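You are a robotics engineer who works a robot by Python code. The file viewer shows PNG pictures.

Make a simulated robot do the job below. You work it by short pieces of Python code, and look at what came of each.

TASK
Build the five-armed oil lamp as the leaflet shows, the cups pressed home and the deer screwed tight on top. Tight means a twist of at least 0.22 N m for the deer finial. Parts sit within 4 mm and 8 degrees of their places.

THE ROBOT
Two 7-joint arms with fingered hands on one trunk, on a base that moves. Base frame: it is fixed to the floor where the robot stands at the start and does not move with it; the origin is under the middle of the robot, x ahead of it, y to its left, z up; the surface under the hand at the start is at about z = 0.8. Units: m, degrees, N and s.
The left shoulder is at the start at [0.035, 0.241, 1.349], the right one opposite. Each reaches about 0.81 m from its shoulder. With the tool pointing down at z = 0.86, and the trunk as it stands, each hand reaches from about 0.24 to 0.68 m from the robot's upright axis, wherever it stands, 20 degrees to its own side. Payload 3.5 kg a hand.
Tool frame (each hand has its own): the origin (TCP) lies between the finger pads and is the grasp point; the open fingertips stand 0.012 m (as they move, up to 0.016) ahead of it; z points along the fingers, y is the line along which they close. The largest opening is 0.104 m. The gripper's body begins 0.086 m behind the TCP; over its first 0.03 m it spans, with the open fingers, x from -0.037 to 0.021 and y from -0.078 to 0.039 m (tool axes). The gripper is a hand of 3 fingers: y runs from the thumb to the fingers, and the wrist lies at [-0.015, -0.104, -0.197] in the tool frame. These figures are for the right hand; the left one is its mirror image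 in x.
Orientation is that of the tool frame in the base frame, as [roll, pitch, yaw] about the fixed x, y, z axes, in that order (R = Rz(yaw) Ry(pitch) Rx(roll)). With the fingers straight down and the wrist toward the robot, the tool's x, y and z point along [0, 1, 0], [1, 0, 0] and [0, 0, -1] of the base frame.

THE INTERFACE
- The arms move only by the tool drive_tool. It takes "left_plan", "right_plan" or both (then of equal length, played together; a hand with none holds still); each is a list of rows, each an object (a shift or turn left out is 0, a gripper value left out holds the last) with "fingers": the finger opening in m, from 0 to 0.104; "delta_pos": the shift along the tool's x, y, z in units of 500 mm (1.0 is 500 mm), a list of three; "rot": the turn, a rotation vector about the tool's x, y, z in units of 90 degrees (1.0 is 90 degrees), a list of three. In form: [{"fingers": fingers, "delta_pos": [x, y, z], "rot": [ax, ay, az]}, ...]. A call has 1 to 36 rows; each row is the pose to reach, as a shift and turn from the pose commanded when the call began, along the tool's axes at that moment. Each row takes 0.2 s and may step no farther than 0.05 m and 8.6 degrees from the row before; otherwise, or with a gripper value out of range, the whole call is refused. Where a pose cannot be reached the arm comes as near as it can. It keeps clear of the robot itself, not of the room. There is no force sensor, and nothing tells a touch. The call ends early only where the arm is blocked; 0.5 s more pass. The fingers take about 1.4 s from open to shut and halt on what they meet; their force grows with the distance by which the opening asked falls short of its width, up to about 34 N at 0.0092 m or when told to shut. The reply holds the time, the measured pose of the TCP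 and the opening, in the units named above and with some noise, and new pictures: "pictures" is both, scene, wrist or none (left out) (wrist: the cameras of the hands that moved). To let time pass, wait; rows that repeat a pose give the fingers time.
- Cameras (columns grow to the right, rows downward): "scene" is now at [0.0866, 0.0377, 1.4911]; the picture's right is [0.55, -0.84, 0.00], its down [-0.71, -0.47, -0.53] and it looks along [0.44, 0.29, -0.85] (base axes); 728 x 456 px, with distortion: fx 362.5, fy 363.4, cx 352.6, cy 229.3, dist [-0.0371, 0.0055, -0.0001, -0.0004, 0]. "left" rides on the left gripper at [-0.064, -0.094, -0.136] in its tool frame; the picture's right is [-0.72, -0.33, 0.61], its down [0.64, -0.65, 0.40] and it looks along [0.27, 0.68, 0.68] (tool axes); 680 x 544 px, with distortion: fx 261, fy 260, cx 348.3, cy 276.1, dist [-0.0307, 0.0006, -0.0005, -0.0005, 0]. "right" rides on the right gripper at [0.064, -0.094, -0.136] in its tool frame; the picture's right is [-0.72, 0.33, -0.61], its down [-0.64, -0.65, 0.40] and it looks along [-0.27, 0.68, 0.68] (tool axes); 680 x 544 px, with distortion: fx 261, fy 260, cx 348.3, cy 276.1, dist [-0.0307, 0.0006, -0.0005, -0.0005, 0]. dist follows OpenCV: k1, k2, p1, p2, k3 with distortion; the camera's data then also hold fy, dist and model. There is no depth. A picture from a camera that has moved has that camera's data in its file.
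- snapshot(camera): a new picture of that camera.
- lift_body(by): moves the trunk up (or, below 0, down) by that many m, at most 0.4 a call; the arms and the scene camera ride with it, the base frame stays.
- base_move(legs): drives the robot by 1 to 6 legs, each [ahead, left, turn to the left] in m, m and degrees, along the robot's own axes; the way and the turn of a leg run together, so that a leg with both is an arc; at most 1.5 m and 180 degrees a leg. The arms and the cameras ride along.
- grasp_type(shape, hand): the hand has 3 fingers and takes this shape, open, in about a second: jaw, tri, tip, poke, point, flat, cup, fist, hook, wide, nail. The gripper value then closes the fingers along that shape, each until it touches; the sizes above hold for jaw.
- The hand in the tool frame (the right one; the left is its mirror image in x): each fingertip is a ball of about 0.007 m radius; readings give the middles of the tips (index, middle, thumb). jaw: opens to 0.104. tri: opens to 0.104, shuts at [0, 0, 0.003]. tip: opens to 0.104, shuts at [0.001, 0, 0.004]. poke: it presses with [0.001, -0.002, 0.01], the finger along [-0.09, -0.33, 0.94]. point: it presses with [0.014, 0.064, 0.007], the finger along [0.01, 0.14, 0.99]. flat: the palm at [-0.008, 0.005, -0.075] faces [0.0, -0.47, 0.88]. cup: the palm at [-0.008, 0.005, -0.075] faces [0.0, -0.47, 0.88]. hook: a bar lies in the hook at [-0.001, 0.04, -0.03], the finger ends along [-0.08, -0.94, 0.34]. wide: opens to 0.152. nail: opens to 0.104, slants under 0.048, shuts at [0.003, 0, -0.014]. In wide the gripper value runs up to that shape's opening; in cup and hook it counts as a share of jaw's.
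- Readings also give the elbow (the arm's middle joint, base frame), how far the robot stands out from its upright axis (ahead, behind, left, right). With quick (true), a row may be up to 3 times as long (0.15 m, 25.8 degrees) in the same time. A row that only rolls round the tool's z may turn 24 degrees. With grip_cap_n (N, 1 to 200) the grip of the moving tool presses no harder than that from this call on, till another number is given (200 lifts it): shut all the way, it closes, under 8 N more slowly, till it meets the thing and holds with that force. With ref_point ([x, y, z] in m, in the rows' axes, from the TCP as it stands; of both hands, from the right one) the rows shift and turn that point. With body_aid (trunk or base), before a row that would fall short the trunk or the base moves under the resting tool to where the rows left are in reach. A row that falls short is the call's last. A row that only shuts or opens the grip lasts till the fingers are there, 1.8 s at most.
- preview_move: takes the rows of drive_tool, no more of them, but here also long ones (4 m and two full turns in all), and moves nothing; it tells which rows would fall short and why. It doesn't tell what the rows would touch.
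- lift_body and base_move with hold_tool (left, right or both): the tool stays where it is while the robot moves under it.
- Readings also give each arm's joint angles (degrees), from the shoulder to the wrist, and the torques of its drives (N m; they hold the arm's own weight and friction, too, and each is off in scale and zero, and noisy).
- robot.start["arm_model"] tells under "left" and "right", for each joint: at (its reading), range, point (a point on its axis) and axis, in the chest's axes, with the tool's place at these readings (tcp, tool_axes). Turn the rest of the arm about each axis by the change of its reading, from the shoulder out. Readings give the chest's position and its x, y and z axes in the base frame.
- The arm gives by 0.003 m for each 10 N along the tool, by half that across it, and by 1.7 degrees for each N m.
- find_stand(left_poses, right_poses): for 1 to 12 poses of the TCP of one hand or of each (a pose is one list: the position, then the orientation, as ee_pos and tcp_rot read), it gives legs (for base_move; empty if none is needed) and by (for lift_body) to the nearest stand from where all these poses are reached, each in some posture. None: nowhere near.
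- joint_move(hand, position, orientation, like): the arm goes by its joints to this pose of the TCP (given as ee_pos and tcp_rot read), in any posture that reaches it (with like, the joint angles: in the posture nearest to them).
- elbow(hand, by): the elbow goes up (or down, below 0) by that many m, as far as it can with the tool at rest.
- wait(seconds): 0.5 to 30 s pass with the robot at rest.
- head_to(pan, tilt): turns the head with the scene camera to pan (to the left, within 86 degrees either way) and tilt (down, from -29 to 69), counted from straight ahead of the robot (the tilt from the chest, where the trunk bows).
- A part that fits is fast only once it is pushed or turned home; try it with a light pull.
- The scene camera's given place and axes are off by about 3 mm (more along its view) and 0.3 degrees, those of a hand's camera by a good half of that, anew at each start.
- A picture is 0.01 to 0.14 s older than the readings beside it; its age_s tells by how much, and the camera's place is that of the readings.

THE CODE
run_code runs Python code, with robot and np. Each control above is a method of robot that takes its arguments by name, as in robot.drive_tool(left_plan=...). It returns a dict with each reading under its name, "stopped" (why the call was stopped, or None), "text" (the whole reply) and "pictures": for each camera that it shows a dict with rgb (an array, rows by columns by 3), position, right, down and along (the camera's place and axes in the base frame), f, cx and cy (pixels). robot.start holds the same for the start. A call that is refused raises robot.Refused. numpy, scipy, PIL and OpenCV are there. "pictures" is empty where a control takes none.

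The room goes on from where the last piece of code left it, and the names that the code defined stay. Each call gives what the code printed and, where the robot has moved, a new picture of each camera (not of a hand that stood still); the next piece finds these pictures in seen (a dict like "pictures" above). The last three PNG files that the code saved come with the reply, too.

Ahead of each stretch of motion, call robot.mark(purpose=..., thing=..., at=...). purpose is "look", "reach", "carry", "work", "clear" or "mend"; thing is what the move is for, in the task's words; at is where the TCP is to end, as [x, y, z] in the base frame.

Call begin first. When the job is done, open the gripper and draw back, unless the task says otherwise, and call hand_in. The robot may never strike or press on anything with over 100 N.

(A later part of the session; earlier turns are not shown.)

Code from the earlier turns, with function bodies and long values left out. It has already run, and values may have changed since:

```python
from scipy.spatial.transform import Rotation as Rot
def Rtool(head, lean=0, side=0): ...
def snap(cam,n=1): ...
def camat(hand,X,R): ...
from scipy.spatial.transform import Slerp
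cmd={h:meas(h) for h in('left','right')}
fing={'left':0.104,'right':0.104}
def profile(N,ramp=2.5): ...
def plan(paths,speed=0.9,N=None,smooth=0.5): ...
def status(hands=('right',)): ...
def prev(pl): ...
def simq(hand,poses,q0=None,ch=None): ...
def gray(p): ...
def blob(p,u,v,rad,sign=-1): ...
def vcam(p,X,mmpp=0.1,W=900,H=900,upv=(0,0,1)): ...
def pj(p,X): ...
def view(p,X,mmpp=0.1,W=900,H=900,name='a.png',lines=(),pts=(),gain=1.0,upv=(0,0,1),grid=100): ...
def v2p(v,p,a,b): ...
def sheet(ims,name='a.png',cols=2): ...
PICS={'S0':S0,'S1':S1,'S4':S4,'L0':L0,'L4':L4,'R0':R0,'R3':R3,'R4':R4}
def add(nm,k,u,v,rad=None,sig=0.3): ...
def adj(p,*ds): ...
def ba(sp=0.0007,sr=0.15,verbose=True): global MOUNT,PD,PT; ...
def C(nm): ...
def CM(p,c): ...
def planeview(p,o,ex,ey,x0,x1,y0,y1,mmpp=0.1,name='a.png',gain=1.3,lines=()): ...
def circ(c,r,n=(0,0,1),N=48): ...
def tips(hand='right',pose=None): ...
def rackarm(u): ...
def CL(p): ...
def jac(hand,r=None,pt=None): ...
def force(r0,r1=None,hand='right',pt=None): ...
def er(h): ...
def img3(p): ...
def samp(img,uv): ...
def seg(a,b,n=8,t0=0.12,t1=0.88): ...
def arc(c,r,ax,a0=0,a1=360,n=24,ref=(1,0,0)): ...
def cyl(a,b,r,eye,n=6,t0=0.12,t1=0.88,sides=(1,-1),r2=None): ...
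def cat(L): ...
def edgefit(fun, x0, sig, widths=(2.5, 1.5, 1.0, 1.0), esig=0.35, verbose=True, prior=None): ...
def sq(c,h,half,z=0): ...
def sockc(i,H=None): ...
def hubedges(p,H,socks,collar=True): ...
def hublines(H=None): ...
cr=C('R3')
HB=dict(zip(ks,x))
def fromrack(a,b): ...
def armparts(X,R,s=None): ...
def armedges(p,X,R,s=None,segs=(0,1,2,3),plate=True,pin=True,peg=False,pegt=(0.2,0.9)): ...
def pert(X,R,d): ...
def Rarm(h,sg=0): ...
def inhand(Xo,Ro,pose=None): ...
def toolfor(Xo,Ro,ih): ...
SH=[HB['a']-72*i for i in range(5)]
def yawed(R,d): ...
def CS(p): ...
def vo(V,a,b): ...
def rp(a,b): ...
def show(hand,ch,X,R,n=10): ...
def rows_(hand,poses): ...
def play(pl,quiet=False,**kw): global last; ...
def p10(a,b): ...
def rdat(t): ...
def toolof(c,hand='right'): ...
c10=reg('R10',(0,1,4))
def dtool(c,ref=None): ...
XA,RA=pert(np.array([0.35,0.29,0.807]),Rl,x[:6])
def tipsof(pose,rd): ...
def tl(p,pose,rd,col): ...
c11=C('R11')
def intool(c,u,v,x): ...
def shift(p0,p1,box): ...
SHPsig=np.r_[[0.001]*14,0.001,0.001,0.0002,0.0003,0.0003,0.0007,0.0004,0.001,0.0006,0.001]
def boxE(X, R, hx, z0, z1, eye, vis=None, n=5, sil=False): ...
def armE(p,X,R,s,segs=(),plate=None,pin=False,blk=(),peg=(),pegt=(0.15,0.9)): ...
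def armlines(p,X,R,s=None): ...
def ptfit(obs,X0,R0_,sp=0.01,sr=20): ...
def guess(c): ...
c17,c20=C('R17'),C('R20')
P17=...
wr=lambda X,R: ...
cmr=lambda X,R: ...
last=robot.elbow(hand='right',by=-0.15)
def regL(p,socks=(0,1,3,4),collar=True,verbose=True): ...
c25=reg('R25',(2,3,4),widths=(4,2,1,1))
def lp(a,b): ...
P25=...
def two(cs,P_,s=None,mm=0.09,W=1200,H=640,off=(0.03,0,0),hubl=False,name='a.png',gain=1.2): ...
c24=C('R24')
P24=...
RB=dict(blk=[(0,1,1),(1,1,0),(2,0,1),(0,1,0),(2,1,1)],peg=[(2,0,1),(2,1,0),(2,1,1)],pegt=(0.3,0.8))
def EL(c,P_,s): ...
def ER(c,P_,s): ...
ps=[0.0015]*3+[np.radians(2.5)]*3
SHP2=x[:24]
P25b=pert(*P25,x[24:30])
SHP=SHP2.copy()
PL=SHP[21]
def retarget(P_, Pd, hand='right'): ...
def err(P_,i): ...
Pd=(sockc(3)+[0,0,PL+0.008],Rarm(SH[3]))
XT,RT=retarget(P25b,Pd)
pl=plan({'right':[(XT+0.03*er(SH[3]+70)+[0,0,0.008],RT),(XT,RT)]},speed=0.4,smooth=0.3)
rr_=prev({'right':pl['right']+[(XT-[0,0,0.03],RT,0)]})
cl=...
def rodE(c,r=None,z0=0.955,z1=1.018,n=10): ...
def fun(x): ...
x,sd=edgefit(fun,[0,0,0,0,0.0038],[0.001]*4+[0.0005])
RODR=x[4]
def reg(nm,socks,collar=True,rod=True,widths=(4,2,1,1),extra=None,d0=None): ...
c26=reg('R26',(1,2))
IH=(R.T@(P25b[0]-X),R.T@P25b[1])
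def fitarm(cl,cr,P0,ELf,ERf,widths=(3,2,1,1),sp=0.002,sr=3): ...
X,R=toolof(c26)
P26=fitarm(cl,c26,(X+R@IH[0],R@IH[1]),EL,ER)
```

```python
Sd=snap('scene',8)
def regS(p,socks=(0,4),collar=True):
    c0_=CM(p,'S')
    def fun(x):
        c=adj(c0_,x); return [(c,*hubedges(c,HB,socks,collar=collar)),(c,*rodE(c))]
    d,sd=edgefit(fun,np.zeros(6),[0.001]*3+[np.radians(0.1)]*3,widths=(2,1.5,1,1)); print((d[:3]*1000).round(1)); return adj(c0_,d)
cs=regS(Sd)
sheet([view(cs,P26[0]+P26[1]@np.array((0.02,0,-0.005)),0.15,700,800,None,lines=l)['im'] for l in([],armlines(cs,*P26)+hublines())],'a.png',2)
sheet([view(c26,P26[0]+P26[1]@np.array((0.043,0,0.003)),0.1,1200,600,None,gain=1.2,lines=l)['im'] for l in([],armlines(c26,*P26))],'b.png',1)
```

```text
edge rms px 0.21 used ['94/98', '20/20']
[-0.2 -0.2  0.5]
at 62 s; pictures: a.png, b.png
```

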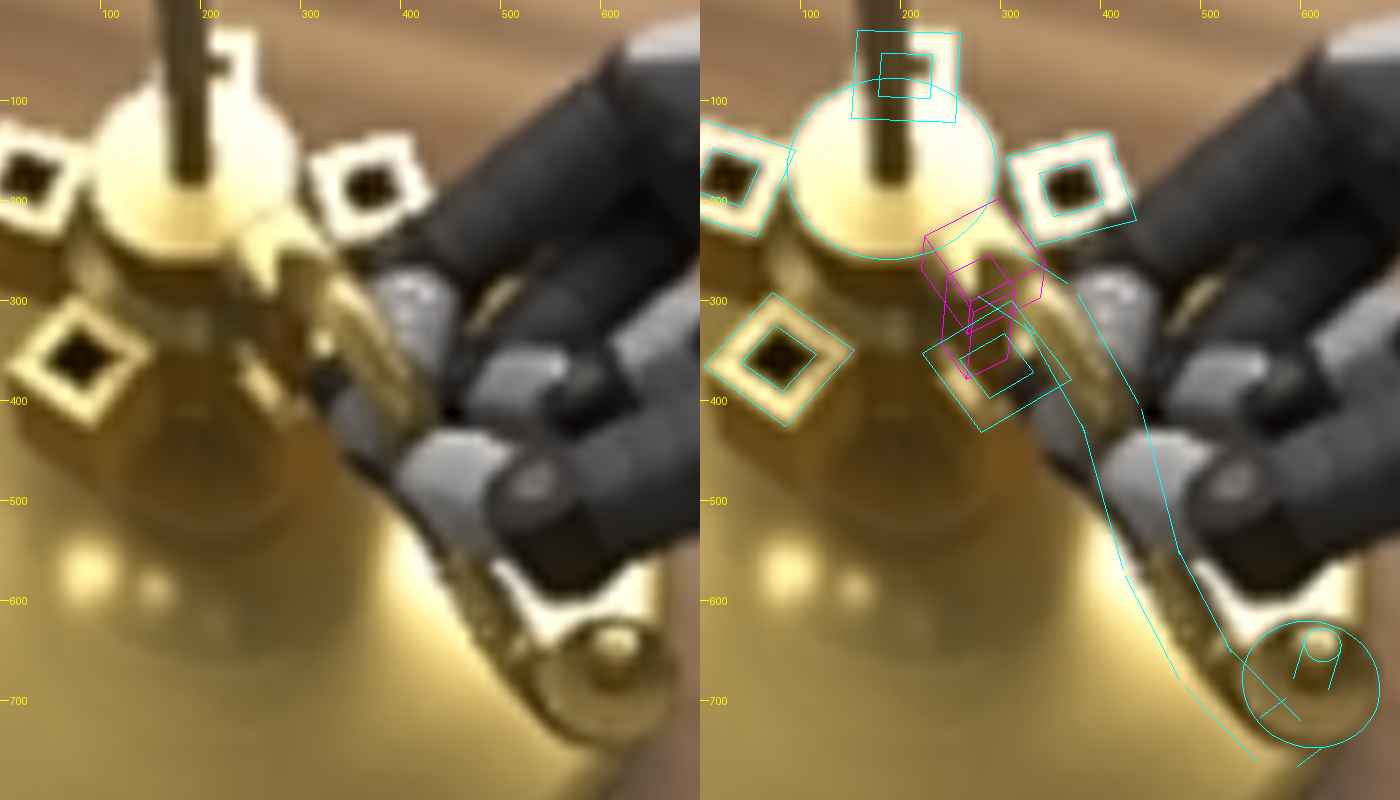

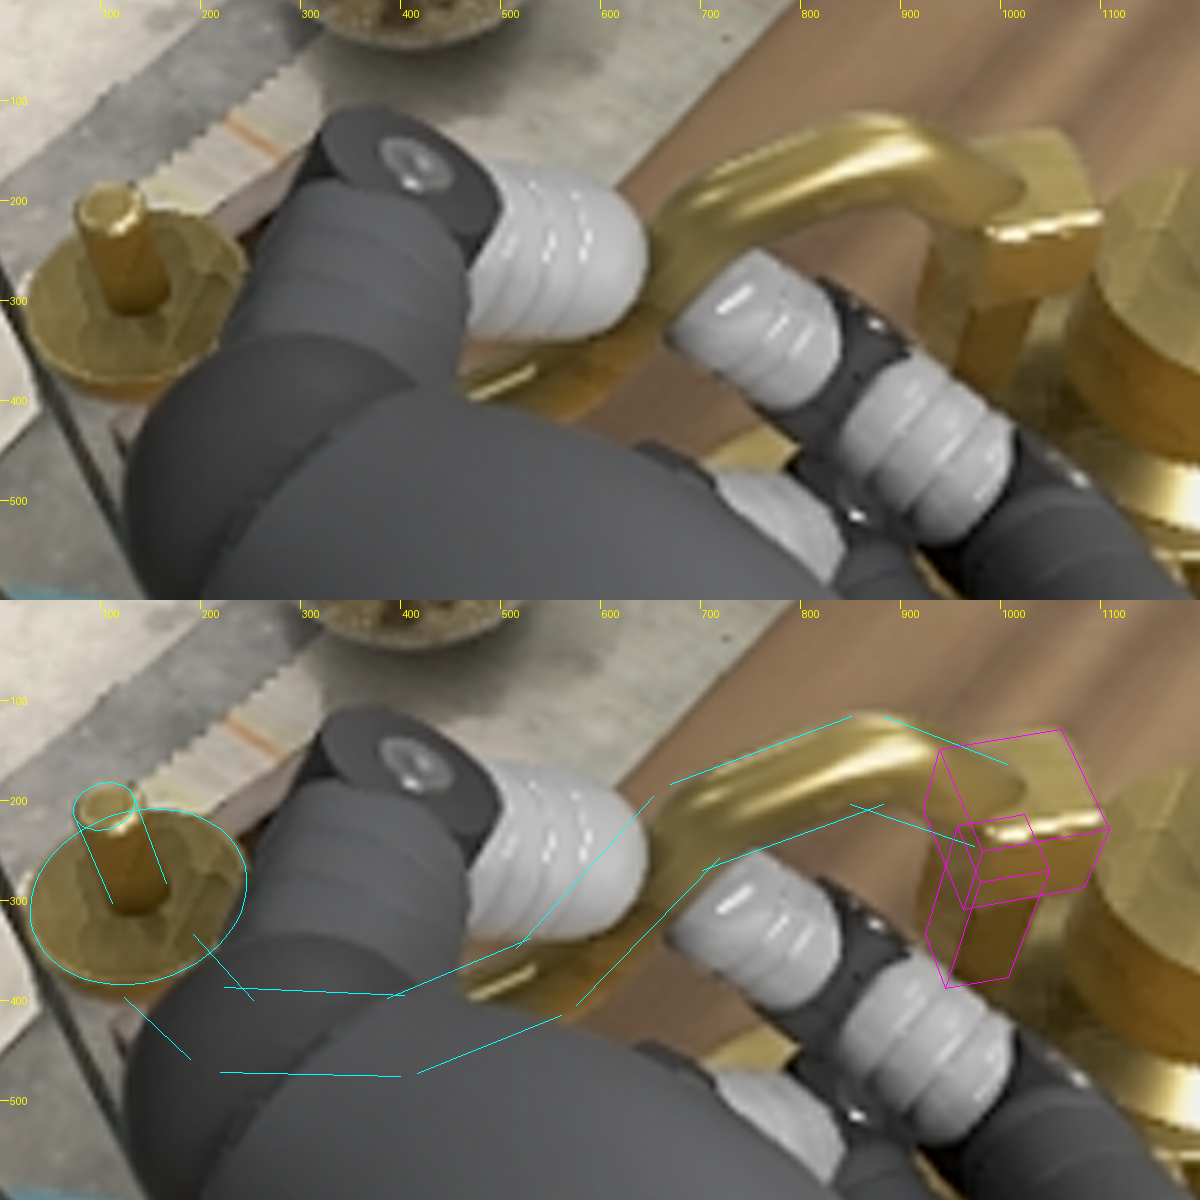

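```python
def ES(c,P_,s): return (c,*armE(c,*P_,s,segs=[(4,0.1,0.9,(1,-1)),(2,0.3,0.9,(1,-1)),(1,0.1,0.8,(1,-1))],plate=(0,360)))
def ER(c,P_,s): return (c,*armE(c,*P_,s,segs=[(5,0.05,0.4,(1,-1)),(4,0.25,0.9,(1,-1))],plate=(-110,130),pin=True,blk=[(1,1,0),(0,0,1),(2,0,1),(0,1,0)],peg=[(2,0,1),(2,1,1)],pegt=(0.3,0.7)))
def fitarm(views,P0,widths=(3,2,1,1),sp=0.002,sr=3):
    def fun(x):
        A=pert(*P0,x); return [f(c,A,SHP) for c,f in views]
    x,sd=edgefit(fun,np.zeros(6),[sp]*3+[np.radians(sr)]*3,widths=widths); return pert(*P0,x)
P26=fitarm([(cl,EL),(c26,ER),(cs,ES)],P26,widths=(1.5,1,1)); e,a=err(P26,3)
Pd=(sockc(3)+[0,0,PL+0.002],Rarm(SH[3])); XT,RT=retarget(P26,Pd)
play(plan({'right':[(XT,RT)]},N=4))
def look(nm,i,P0,lsocks,rsocks,views=('L','R','S'),ELf=None,ERf=None,ssocks=(0,4)):
    global cl,cr,cs
    PICS[nm]=snap('right',5); cl=regL(snap('left',5),socks=lsocks,verbose=False); cr=reg(nm,rsocks); print('tool seen-cmd',dtool(cr))
    vs=[(cl,ELf or EL),(cr,ERf or ER)]
    if 'S' in views: cs=regS(snap('scene',6),ssocks); vs.append((cs,ES))
    P_=fitarm(vs,P0); err(P_,i); return P_
P27=look('R27',3,Pd,(0,1,4),(1,2))
two((cl,cr),P27,off=(0.01,0,-0.01),hubl=True,W=1000,H=600)
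```

```text
edge rms px 0.35 used ['50/77', '73/92', '47/56']
peg tip rel. socket mm (out,left,up) [-0.21 -2.86  8.37] tilt deg [-2.6  0.3 -0.9]
right pos [0.2866 0.3254 0.9512] meas-cmd mm [0.2 1.4 0.1] rot [ 0.15  0.14 -0.14] w 0.0044 q [37.6, 60.0, -82.0, 102.4, 127.0, -18.8, 27.7] tq [7.48, 6.37, 5.5, 2.77, 0.22, 0.36, -0.11] elbow [0.4743, -0.0434, 1.2059]
t 63.2 chest [0.0021, 0.1389, 1.3515] stopped None
L shift px [ 0.4049 -0.385 ]
edge rms px 0.22 used ['84/98', '20/20']
R27 [0.1 1.1 2.2] [-0.01 -0.1   0.1 ]
tool seen-cmd (array([-1.2,  2.3, -2.1]), array([ 0.06,  0.12, -0.22]))
edge rms px 0.21 used ['95/98', '20/20']
[-0.2 -0.3  0.3]
edge rms px 0.34 used ['56/77', '76/92', '50/56']
peg tip rel. socket mm (out,left,up) [-0.45  2.06  1.64] tilt deg [ 1.8 -0.4  0.6]
at 63 s; pictures: scene, right, a.png
```

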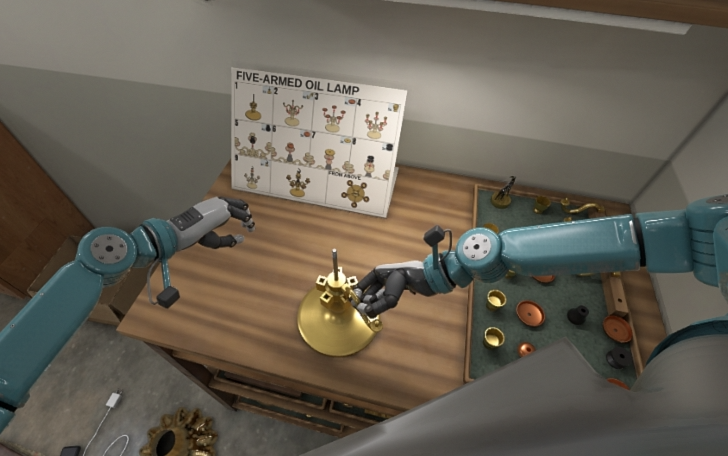

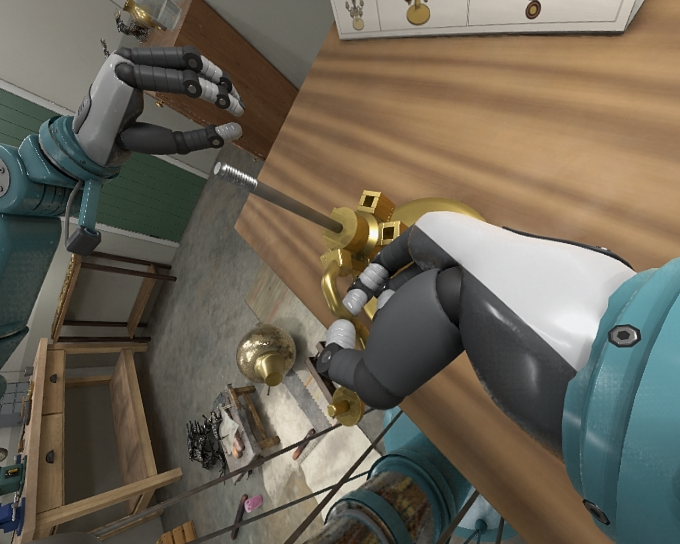

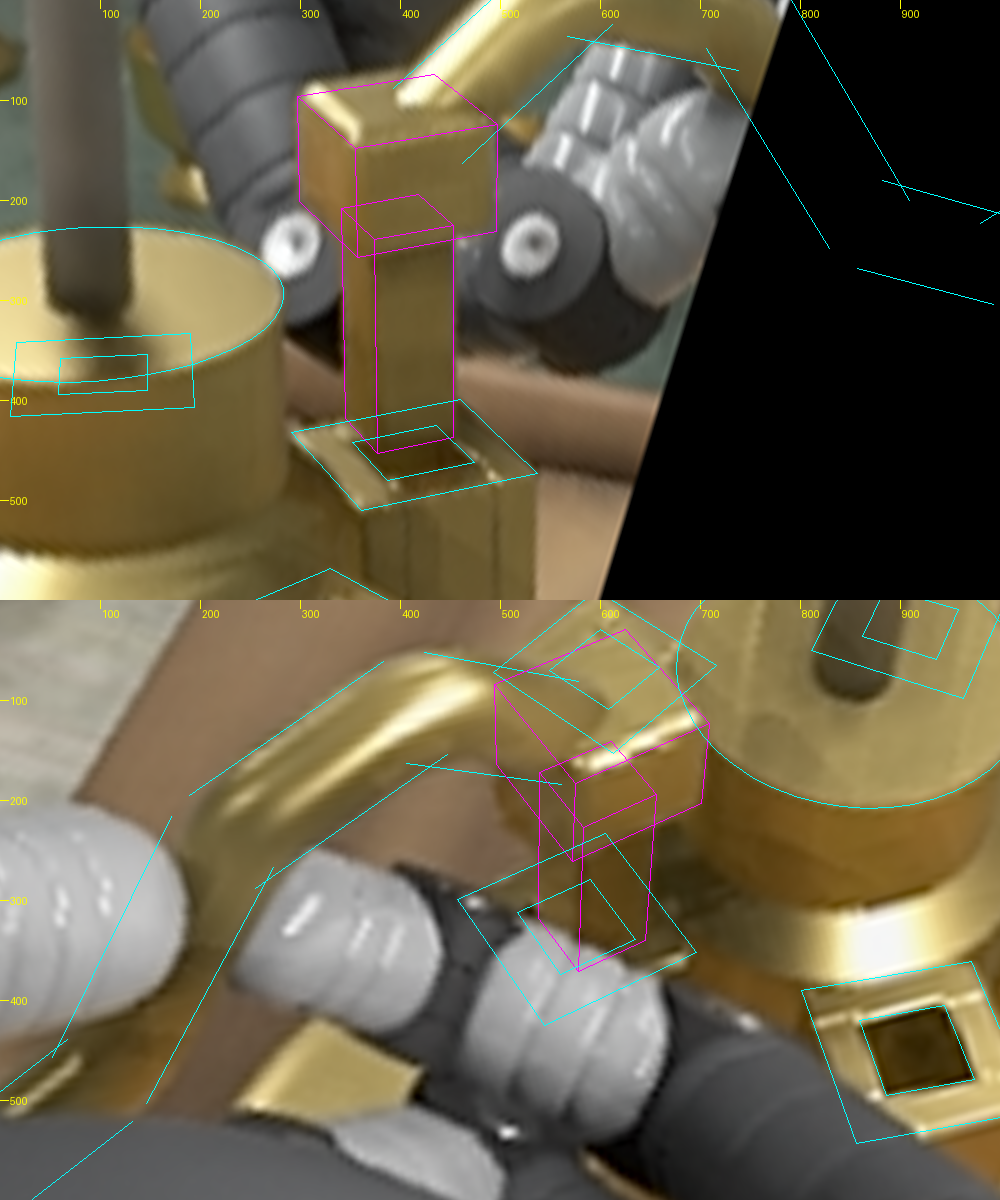

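```python
print([shift(PICS['R26'],PICS['R27'],bx) for bx in[(335,395,358,420),(336,250,350,268),(326,320,355,345)]])
Pd=(sockc(3)+[0,0,PL+0.0007],Rarm(SH[3]))
Pm=(P27[0],Slerp([0,1],Rot.from_matrix([Pd[1],P27[1]]))([0.6])[0].as_matrix()); Pm=(P27[0]+P27[1]@[0,0,-PL]-Pm[1]@[0,0,-PL]-0.0003*er(SH[3]+90),Pm[1])
XT,RT=retarget(Pm,Pd); print((XT-cmd['right'][0])*1000)
play(plan({'right':[(XT,RT)]},N=2))
P28=look('R28',3,Pd,(0,1,4),(1,2))
print([shift(PICS['R27'],PICS['R28'],bx) for bx in[(335,395,358,420),(336,250,350,268),(326,320,355,345)]])
sheet([view(cl,sockc(3)+[0,0,0.003],0.05,600,600,None,gain=1.3,lines=l)['im'] for l in([],armlines(cl,*P28)+hublines())],'a.png',2)
```

```text
[(array([0.17, 0.01], dtype=float32), 0.969), (array([ 0.08, -0.21], dtype=float32), 0.98), (array([0.5 , 0.18], dtype=float32), 0.924)]
[-1.6847  0.198  -0.8879]
right pos [0.2841 0.3243 0.95  ] meas-cmd mm [-0.6  0.1 -0.2] rot [-0.17  0.14  0.27] w 0.0044 q [35.6, 59.6, -80.0, 101.8, 128.7, -19.6, 25.6] tq [7.41, 5.57, 5.43, 2.24, 0.26, 0.33, -0.12] elbow [0.4679, -0.0447, 1.2083]
t 64.1 chest [0.0021, 0.1388, 1.3515] stopped None
L shift px [ 0.2665 -0.2055]
edge rms px 0.16 used ['86/98', '19/20']
R28 [0.9 1.2 1.5] [-0.01 -0.05  0.09]
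tool seen-cmd (array([-1.1,  1.6, -2.2]), array([-0.14,  0.06,  0.14]))
edge rms px 0.20 used ['96/98', '20/20']
[-0.3 -0.2  0.3]
edge rms px 0.35 used ['52/77', '69/92', '51/56']
peg tip rel. socket mm (out,left,up) [0.54 0.22 0.57] tilt deg [ 0.4 -0.3  0.7]
[(array([ 0.04, -0.16], dtype=float32), 0.988), (array([-0.05,  0.32], dtype=float32), 0.987), (array([ 0.03, -0.13], dtype=float32), 0.969)]
at 64 s; pictures: scene, a.png
```

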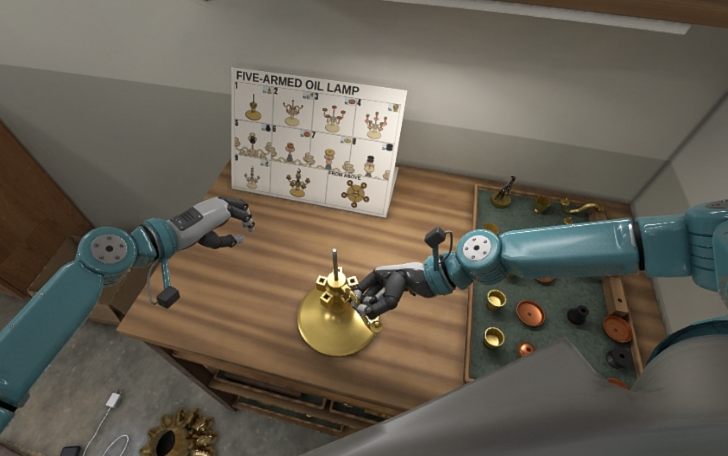

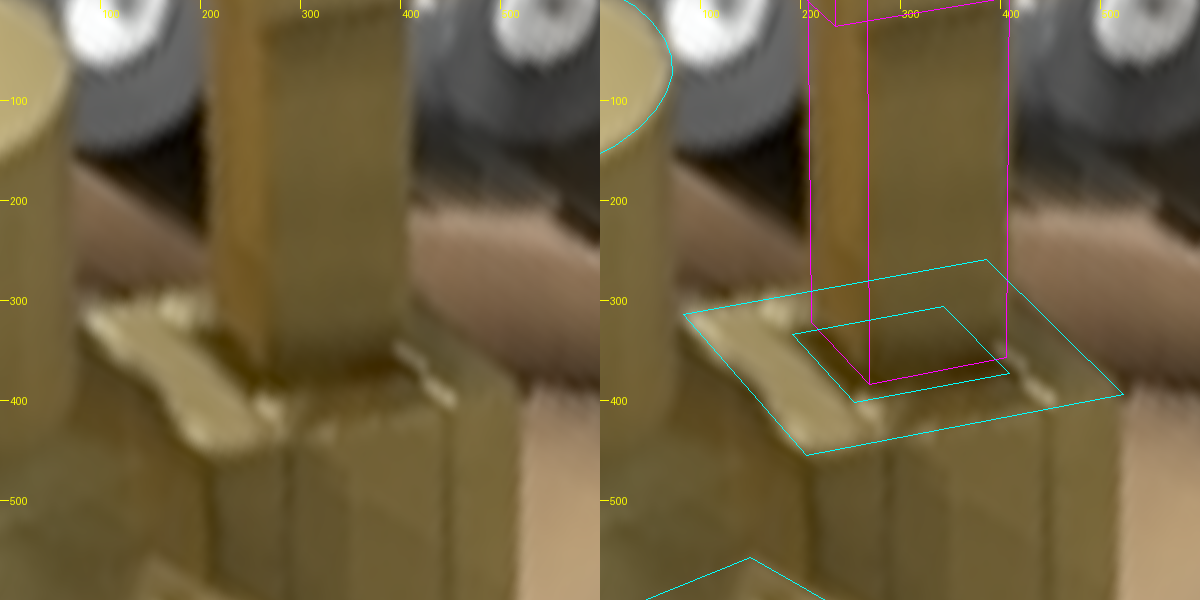

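```python
X1,R1=cmd['right']; dl=-0.00045*er(SH[3])-0.00015*er(SH[3]+90); r_b=last
play({'right':[(X1+dl,R1,0),(X1+dl-[0,0,0.0008],R1,0),(X1+dl-[0,0,0.002],R1,0),(X1+dl-[0,0,0.0035],R1,0)]})
print(force(r_b)[0])
P29=look('R29',3,(P28[0]+dl-[0,0,0.003],P28[1]),(0,1,4),(1,2))
print([shift(PICS['R28'],PICS['R29'],bx) for bx in[(335,395,358,420),(336,250,350,268),(326,320,355,345)]])
sheet([view(cl,sockc(3)+[0,0,0.011],0.07,600,700,None,gain=1.3,lines=l)['im'] for l in([],armlines(cl,*P29)+hublines())],'a.png',2)
```

```text
right pos [0.2852 0.3256 0.9474] meas-cmd mm [0.5 0.9 0.7] rot [-0.18  0.01  0.21] w 0.0044 q [35.1, 59.1, -79.6, 101.1, 128.9, -19.7, 24.9] tq [6.19, 5.4, 5.59, 2.05, 0.26, 0.41, -0.17] elbow [0.4679, -0.0412, 1.2045]
t 65.3 chest [0.002, 0.1386, 1.3515] stopped None
[ 0.2347 -0.5908  0.8891]
L shift px [ 0.1534 -0.0384]
edge rms px 0.19 used ['86/98', '20/20']
R29 [ 0.3 -0.5  2.3] [ 0.08 -0.02  0.06]
tool seen-cmd (array([-1. ,  1.7, -1.9]), array([-0.06, -0.06,  0.16]))
edge rms px 0.21 used ['96/98', '20/20']
[-0.4 -0.2  0.4]
edge rms px 0.34 used ['58/77', '71/92', '50/56']
peg tip rel. socket mm (out,left,up) [-0.16 -0.16 -2.09] tilt deg [-0.1  0.   0.7]
[(array([0.24, 0.19], dtype=float32), 0.883), (array([-0.05,  0.23], dtype=float32), 0.993), (array([0.01, 0.15], dtype=float32), 0.988)]
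at 65 s; pictures: scene, right, a.png
```

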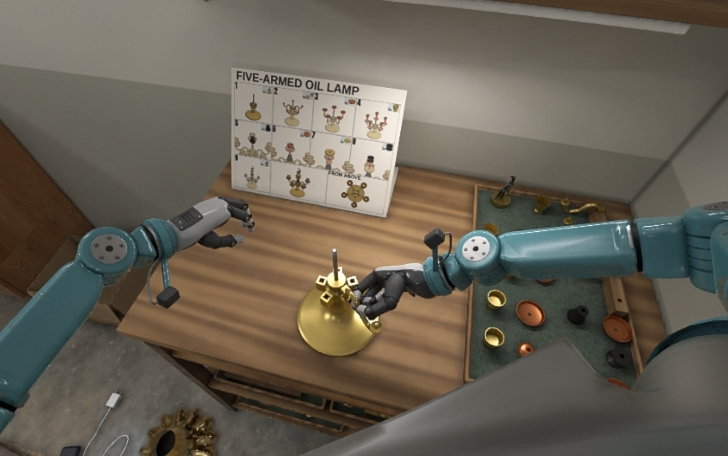

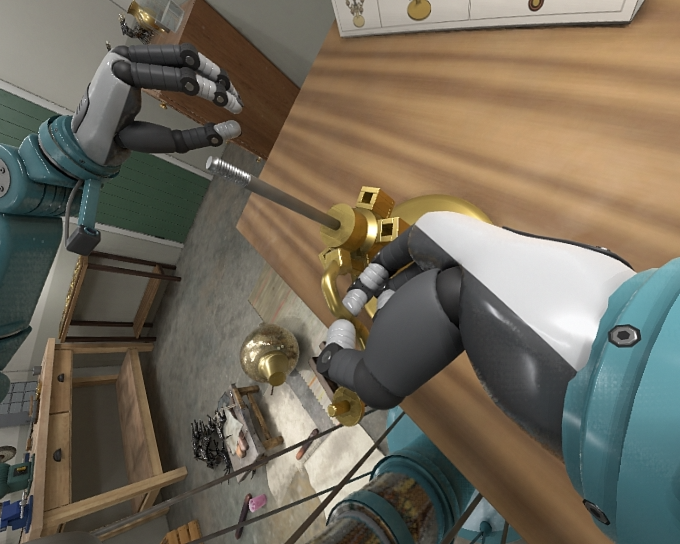

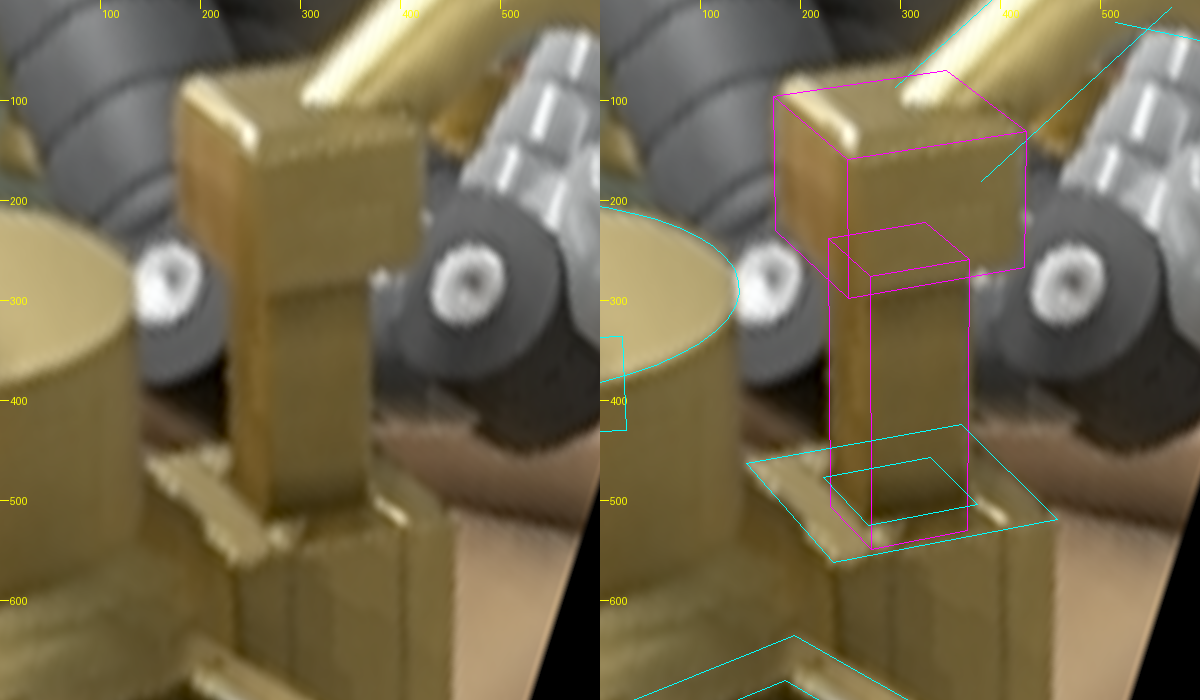

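```python
X1,R1=cmd['right']; r_b=last
play({'right':[(X1-[0,0,z],R1,0) for z in(0.0015,0.004,0.007,0.0095,0.011)]})
print(force(r_b)[0])
def EL2(c,P_,s): return (c,*armE(c,*P_,s,segs=[(5,0.1,0.55,(1,-1)),(4,0.1,0.9,(1,-1))],blk=[(2,0,1),(2,1,0),(0,0,1),(1,1,0),(0,0,0)]))
def ER2(c,P_,s): return (c,*armE(c,*P_,s,segs=[(5,0.05,0.4,(1,-1)),(4,0.25,0.9,(1,-1))],plate=(-110,130),pin=True,blk=[(1,1,0),(0,0,1),(2,0,1),(0,1,0)]))
P30=look('R30',3,(P29[0]-[0,0,0.011],P29[1]),(0,1,4),(1,),ELf=EL2,ERf=ER2)
print([shift(PICS['R29'],PICS['R30'],bx) for bx in[(335,395,358,420),(336,250,350,268),(326,320,355,345)]])
sheet([view(c,sockc(3)+[0,0,0.005]+0.012*er(SH[3]+90),0.11,700,600,None,gain=1.3,lines=hublines())['im'] for c in(cl,cr)],'a.png',2)
```

```text
right pos [0.285  0.3226 0.9353] meas-cmd mm [ 0.3 -2.1 -0.4] rot [-0.08 -0.13  0.06] w 0.0039 q [33.1, 58.0, -78.2, 99.1, 129.6, -20.2, 22.7] tq [6.83, 4.17, 6.23, 1.68, 0.34, 0.85, -0.17] elbow [0.463, -0.0421, 1.1966]
t 66.5 chest [0.0021, 0.138, 1.3502] stopped None
[ 0.5586 -3.3478  1.5609]
L shift px [-0.2002  0.5593]
edge rms px 0.15 used ['50/64', '19/20']
R30 [0.3 0.3 2.5] [-0.02 -0.02 -0.03]
tool seen-cmd (array([-0.8, -0.1, -1.8]), array([-0.09, -0.21,  0.11]))
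edge rms px 0.22 used ['96/98', '20/20']
[-0.2 -0.4  0.2]
edge rms px 0.28 used ['16/49', '38/76', '39/56']
peg tip rel. socket mm (out,left,up) [ -1.15   1.29 -11.6 ] tilt deg [ 3.1  2.4 -0.6]
[(array([ 2.36, -0.17], dtype=float32), 0.385), None, (array([-0.05,  2.45], dtype=float32), 0.953)]
at 67 s; pictures: scene, right, a.png
```

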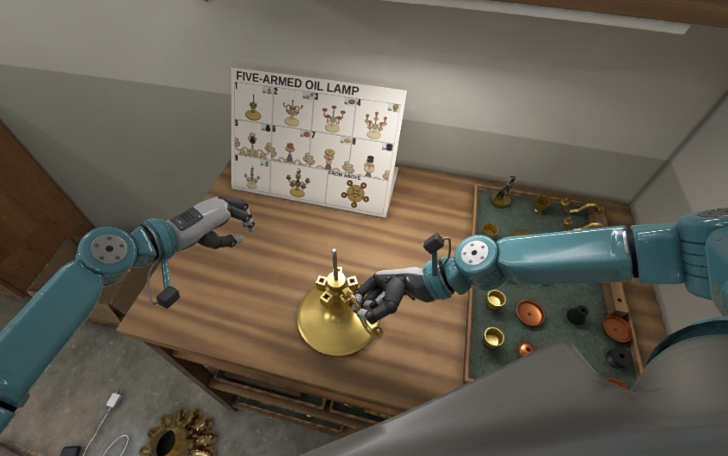

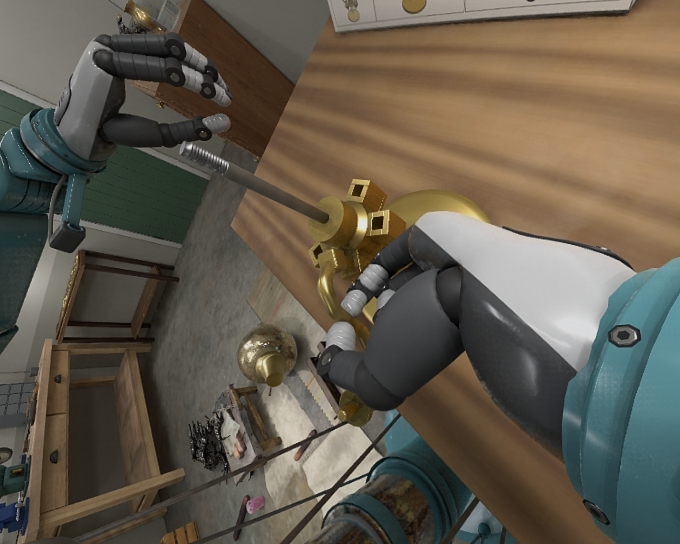

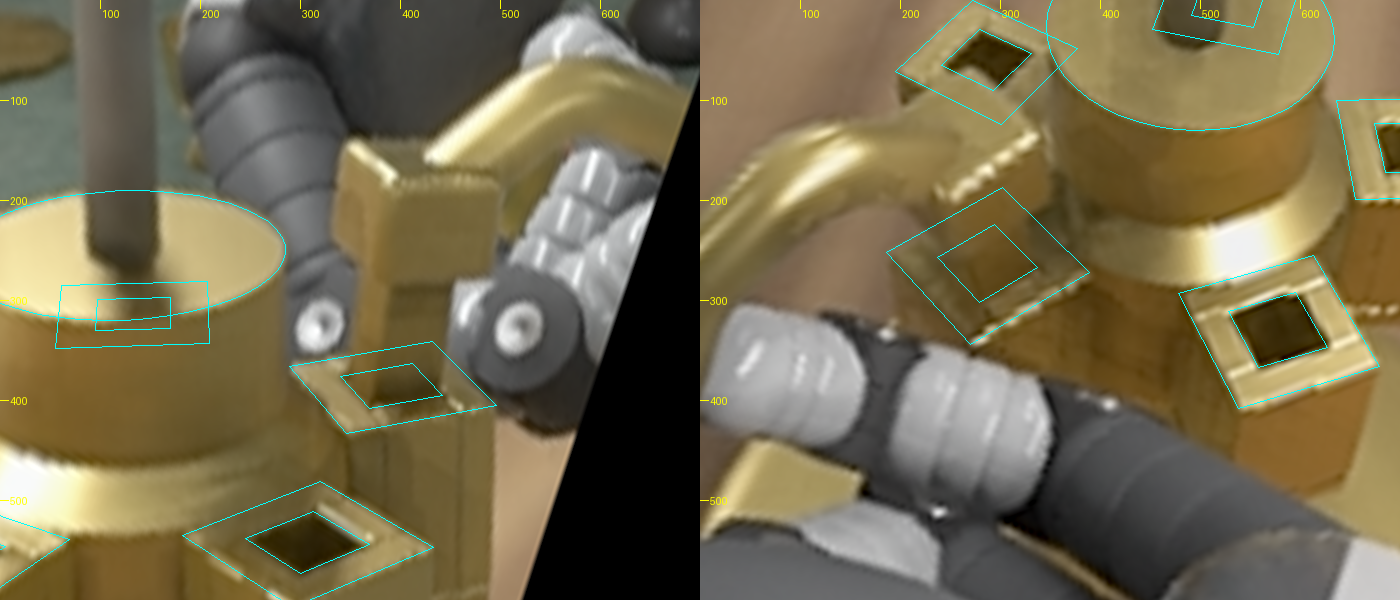

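```python
X1,R1=cmd['right']; X2=X1+R1@np.array([0,-0.003,0])+[0,0,0.0005]
robot.mark(purpose='clear',thing='the first lamp arm',at=(X2-0.04*R1[:,2]).tolist())
play({'right':[(X1*.5+X2*.5,R1,0.009),(X2,R1,0.016),(X2,R1,0.016)]},quiet=True)
play({'right':[(X2-z*R1[:,2],R1,0.016) for z in(0.004,0.012,0.024,0.036,0.042)]})
cl=regL(snap('left',5),socks=(0,1,4))
view(cl,sockc(3)+[0,0,0.008],0.09,900,700,'a.png',gain=1.3,lines=hublines());
```

```text
right pos [0.3236 0.3107 0.9466] meas-cmd mm [ 1.   0.7 -0.6] rot [-0.18  0.01  0.21] w 0.0174 q [30.8, 61.3, -72.2, 96.6, 134.2, -27.4, 18.2] tq [6.21, 7.11, 5.65, 2.26, 0.4, 0.13, -0.2] elbow [0.4669, -0.0578, 1.2056]
t 69.0 chest [0.0025, 0.1387, 1.352] stopped None
edge rms px 0.24 used ['128/132']
L shift px [ 0.215  -0.1503]
at 69 s; pictures: scene, right, a.png
```

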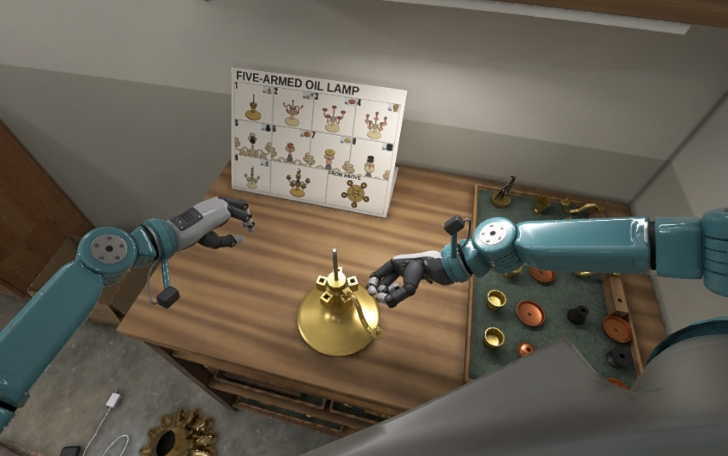

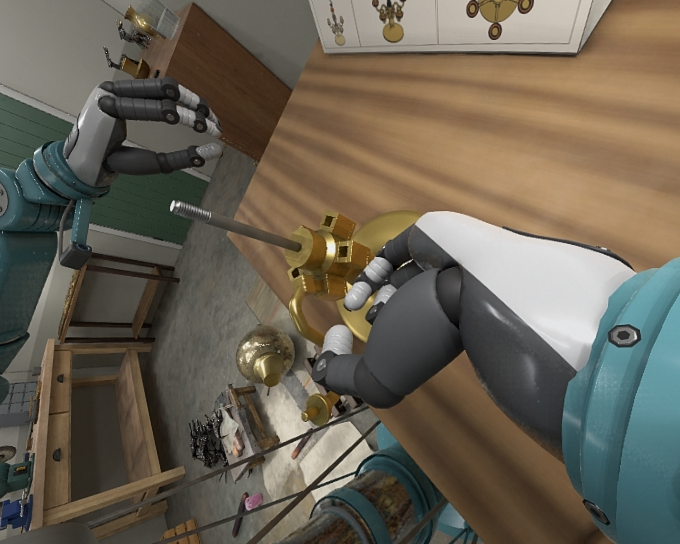

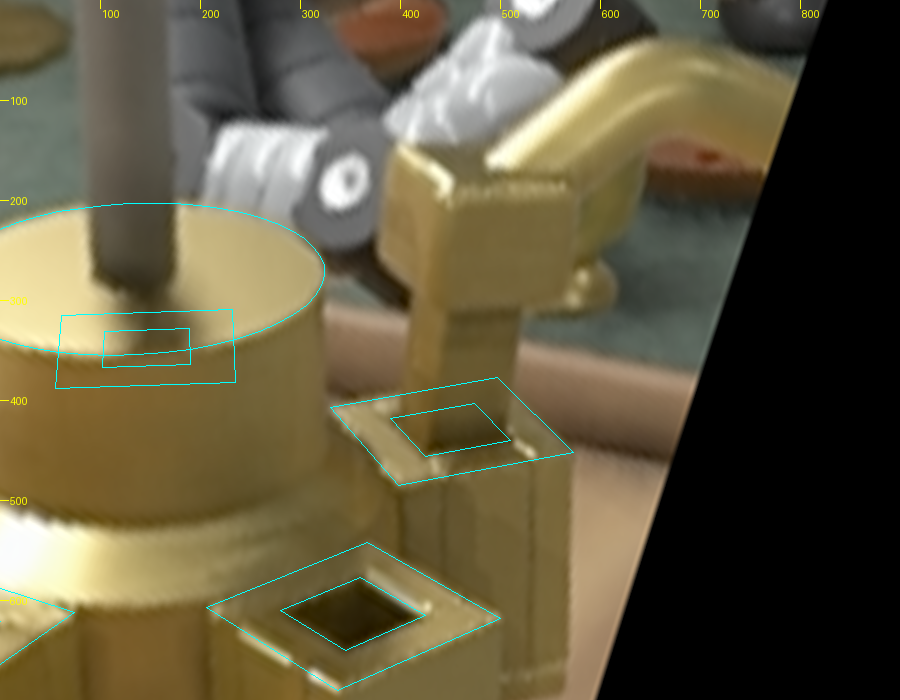

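```python
PICS['R31']=snap('right',4); cr=reg('R31',(1,2))
P0=(sockc(3)+[0,0,0.0135]+0.002*er(SH[3]),Rarm(SH[3],7))
def ER3(c,P_,s): return (c,*armE(c,*P_,s,segs=[(5,0.05,0.4,(1,-1)),(4,0.1,0.9,(1,-1))],plate=(0,360),pin=True,blk=[(1,1,0),(0,0,1),(2,0,1),(0,1,0)]))
cs=regS(snap('scene',6))
P31=fitarm([(cl,EL2),(cr,ER3),(cs,ES)],P0,widths=(4,3,2,1,1)); err(P31,3)
two((cl,cr),P31,off=(0.03,0,0),W=1200,H=520,mm=0.12)
def blockgrasp(P_,side=-8,lean=0,zc=0.0052,dx=0.0025):
    Rrel=Rtool(-90,lean,side)   # in the arm's frame
    mid=np.array([-0.0025,0,0.0037])  # middle of the three contacts, tool frame
    return P_[0]+P_[1]@(np.array([dx-0.0025,0,zc])-Rrel@mid),P_[1]@Rrel
XG,RG=blockgrasp(P31); print(XG,Rot.from_matrix(RG).as_euler('xyz',degrees=True))
HV=XG+0.035*er(SH[3])+[0,0,0.07]
X1,R1=cmd['right']; Rh=Slerp([0,1],Rot.from_matrix([R1,RG]))
pl=plan({'right':[(X1-0.02*R1[:,2]+[0,0,0.04]+0.02*er(SH[3]),Rh([0.3])[0].as_matrix()),(HV,RG)]},speed=0.9)
prev({'right':pl['right']+[(XG,RG,0.02),(XG-[0,0,0.015],RG,0.02)]})
```

```text
edge rms px 0.19 used ['83/98', '19/20']
R31 [0.1 0.6 2.4] [-0.01 -0.06  0.04]
edge rms px 0.21 used ['96/98', '20/20']
[-0.3 -0.3  0.6]
edge rms px 0.33 used ['32/49', '57/76', '47/56']
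peg tip rel. socket mm (out,left,up) [-1.29  0.21 -5.51] tilt deg [-2.   9.1 -0. ]
[0.3113 0.3524 0.9518] [ 177.928    17.0922 -113.1479]
24 rows; every row is in reach
right fingertips at the last pose, as now bent (base frame): [[0.294, 0.352, 0.949], [0.315, 0.346, 0.983], [0.324, 0.34, 0.949]]
at 69 s; pictures: scene, a.png
```

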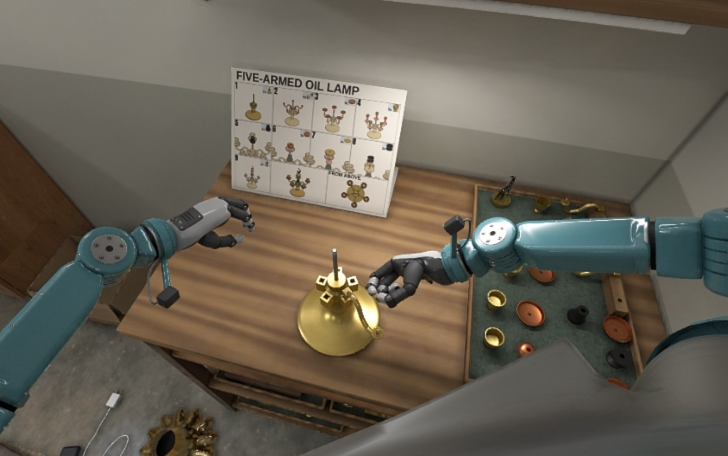

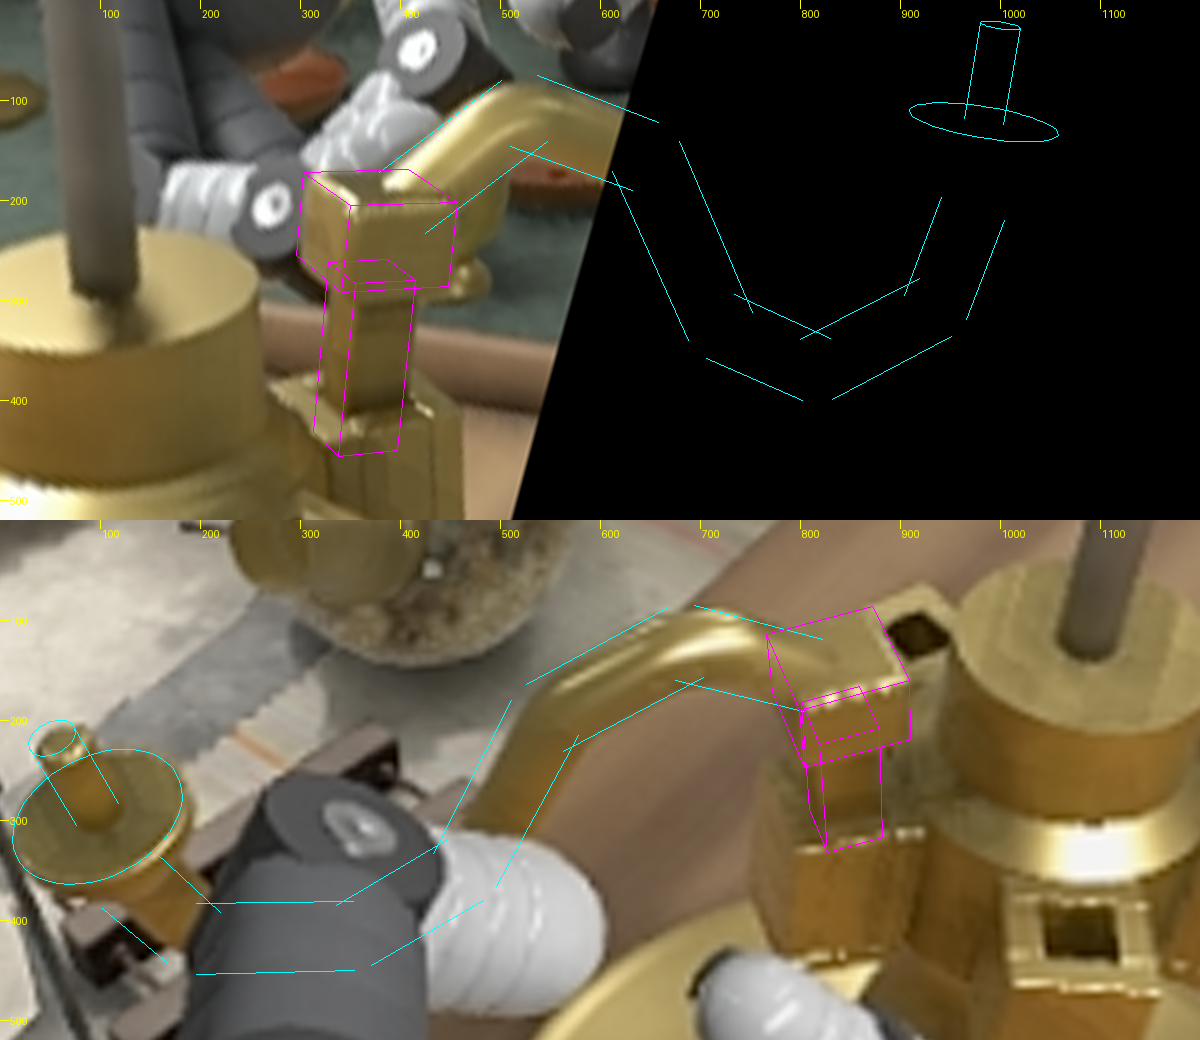

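```python
robot.mark(purpose='mend',thing='the first lamp arm, jammed in its socket',at=XG.tolist())
play(pl)
last=robot.grasp_type(shape='jaw',hand='right'); fing['right']=0.104
OFF=np.array([-0.001,0.0015,-0.002])
T1=XG-OFF-0.022*RG[:,2]
play(plan({'right':[(XG-OFF-0.05*RG[:,2],RG,0.04),(T1,RG,0.024)]},N=6,smooth=0.2)); print(last['right_fingertips'])
PICS['R32']=snap('right',4); cl=regL(snap('left',5),socks=(0,1,4)); cs=regS(snap('scene',5))
pose_=(cmd['right'][0]+OFF,cmd['right'][1])
sheet([view(c,XG+[0,0,0.003],0.13,650,650,None,gain=1.2,lines=hublines()+tl(c,pose_,last,(255,0,0))+armlines(c,*P31))['im'] for c in(cl,C('R32'))],'a.png',2)
```

```text
right pos [0.2979 0.3196 1.02  ] meas-cmd mm [ 0.1 -0.5 -1.8] rot [-0.02 -0.07  0.23] w 0.0167 q [49.0, 60.2, -69.8, 126.3, 80.1, -48.3, -52.5] tq [7.13, 4.53, 5.84, 2.16, 0.27, 0.82, -0.06] elbow [0.4917, -0.0192, 1.238]
t 73.9 chest [0.0021, 0.1391, 1.3503] stopped None
right pos [0.311  0.3453 0.9734] meas-cmd mm [ 0.5  0.6 -1.4] rot [-0.07  0.06  0.16] w 0.0279 q [46.5, 54.5, -71.5, 115.0, 81.0, -45.7, -60.4] tq [8.77, 4.13, 6.25, 2.48, 0.31, 0.69, -0.01] elbow [0.4794, 0.0001, 1.2118]
t 76.7 chest [0.0021, 0.139, 1.3503] stopped None
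[[0.0066, 0.0177, 0.0037], [-0.0109, 0.0199, 0.0041], [0.0008, -0.0215, 0.0032]]
edge rms px 0.23 used ['125/132']
L shift px [ 0.2667 -0.2598]
edge rms px 0.28 used ['71/98', '16/20']
[-0.1 -0.4  0.4]
at 77 s; pictures: scene, right, a.png
```

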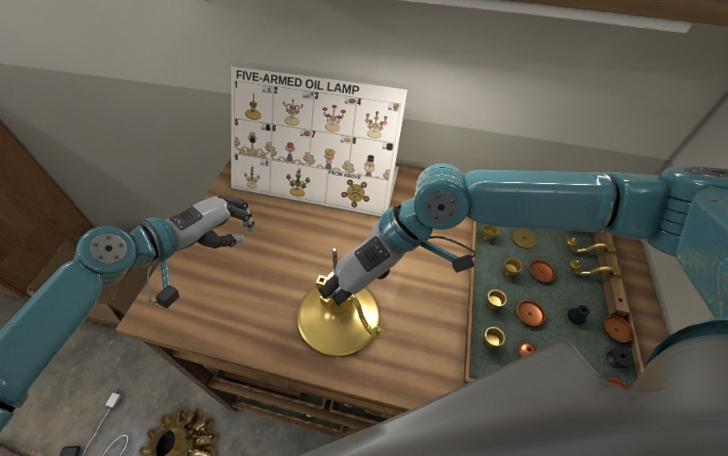

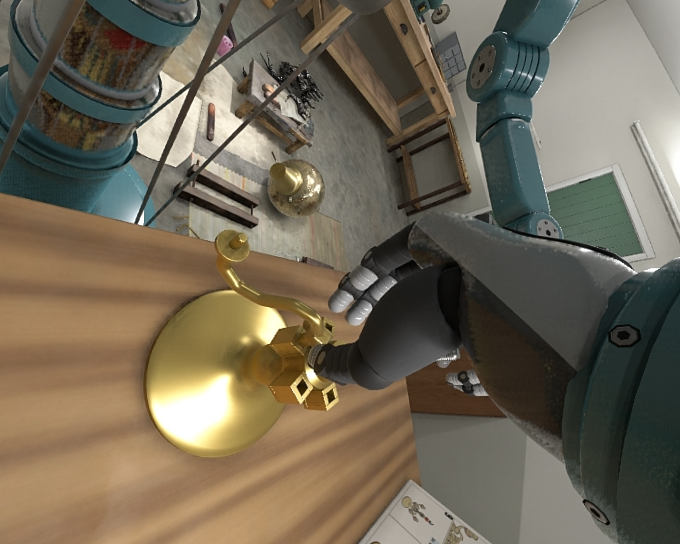

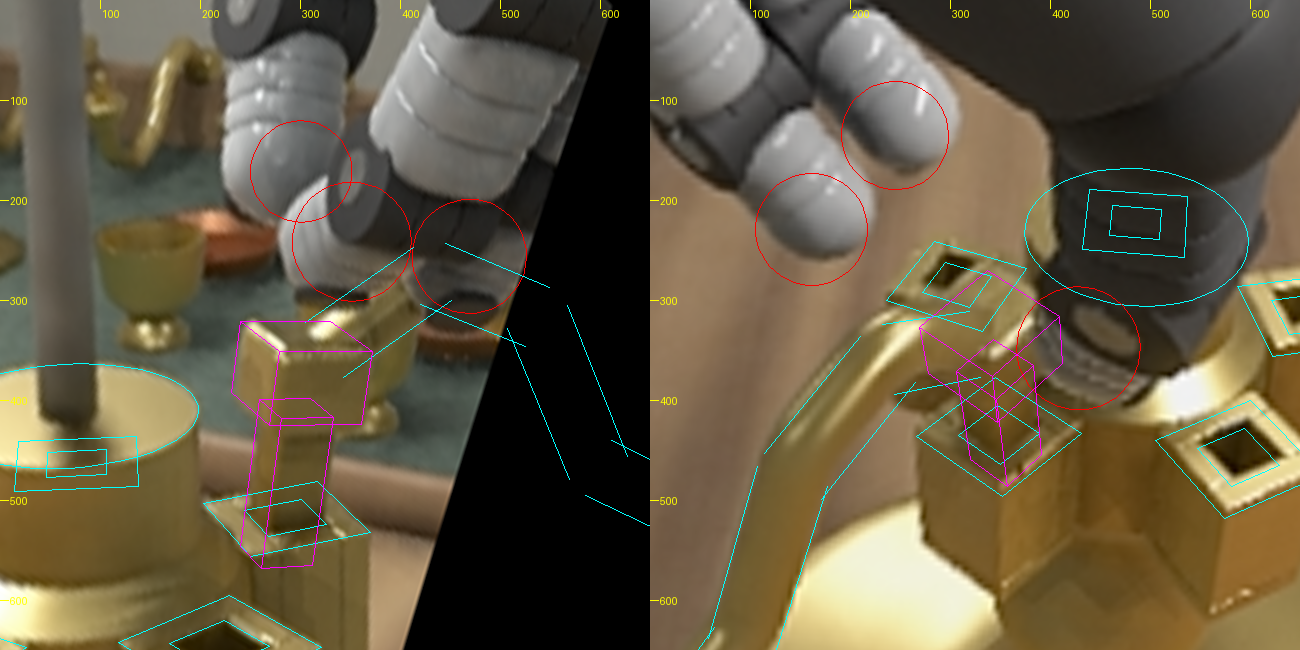

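```python
def tubeE(P_): return lambda c:[armE(c,*P_,SHP,segs=[1,2,3,(4,0.1,0.8,(1,-1))],plate=(0,360))]
cr=reg('R32',(1,2),collar=False,rod=False,extra=tubeE(P31)); print(dtool(cr)); Tn=toolof(cr)
sheet([view(c,XG+[0,0,0.003],0.13,650,650,None,gain=1.2,lines=hublines()+tl(c,Tn,last,(255,0,0))+armlines(c,*P31))['im'] for c in(cl,cr)],'a.png',2)
print('goal in tool',Tn[1].T@(XG-Tn[0]))
for t in tipsof((XG,RG),last): print('tip in hub frame',(Rarm(SH[3]).T@(t-np.r_[HB['x'],HB['y'],HB['z']])*1000).round(1))
```

```text
edge rms px 0.30 used ['68/68', '51/68']
R32 [-1.7  0.1  1.4] [-0.09 -0.04 -0.08]
(array([ 0.5,  3. , -2.2]), array([-0.05, -0.1 ,  0.02]))
goal in tool [0.0018 0.0008 0.0213]
tip in hub frame [ 40.7 -16.7  18.1]
tip in hub frame [ 23.9 -18.7  23. ]
tip in hub frame [35.2 22.6 18.9]
at 77 s; pictures: a.png
```

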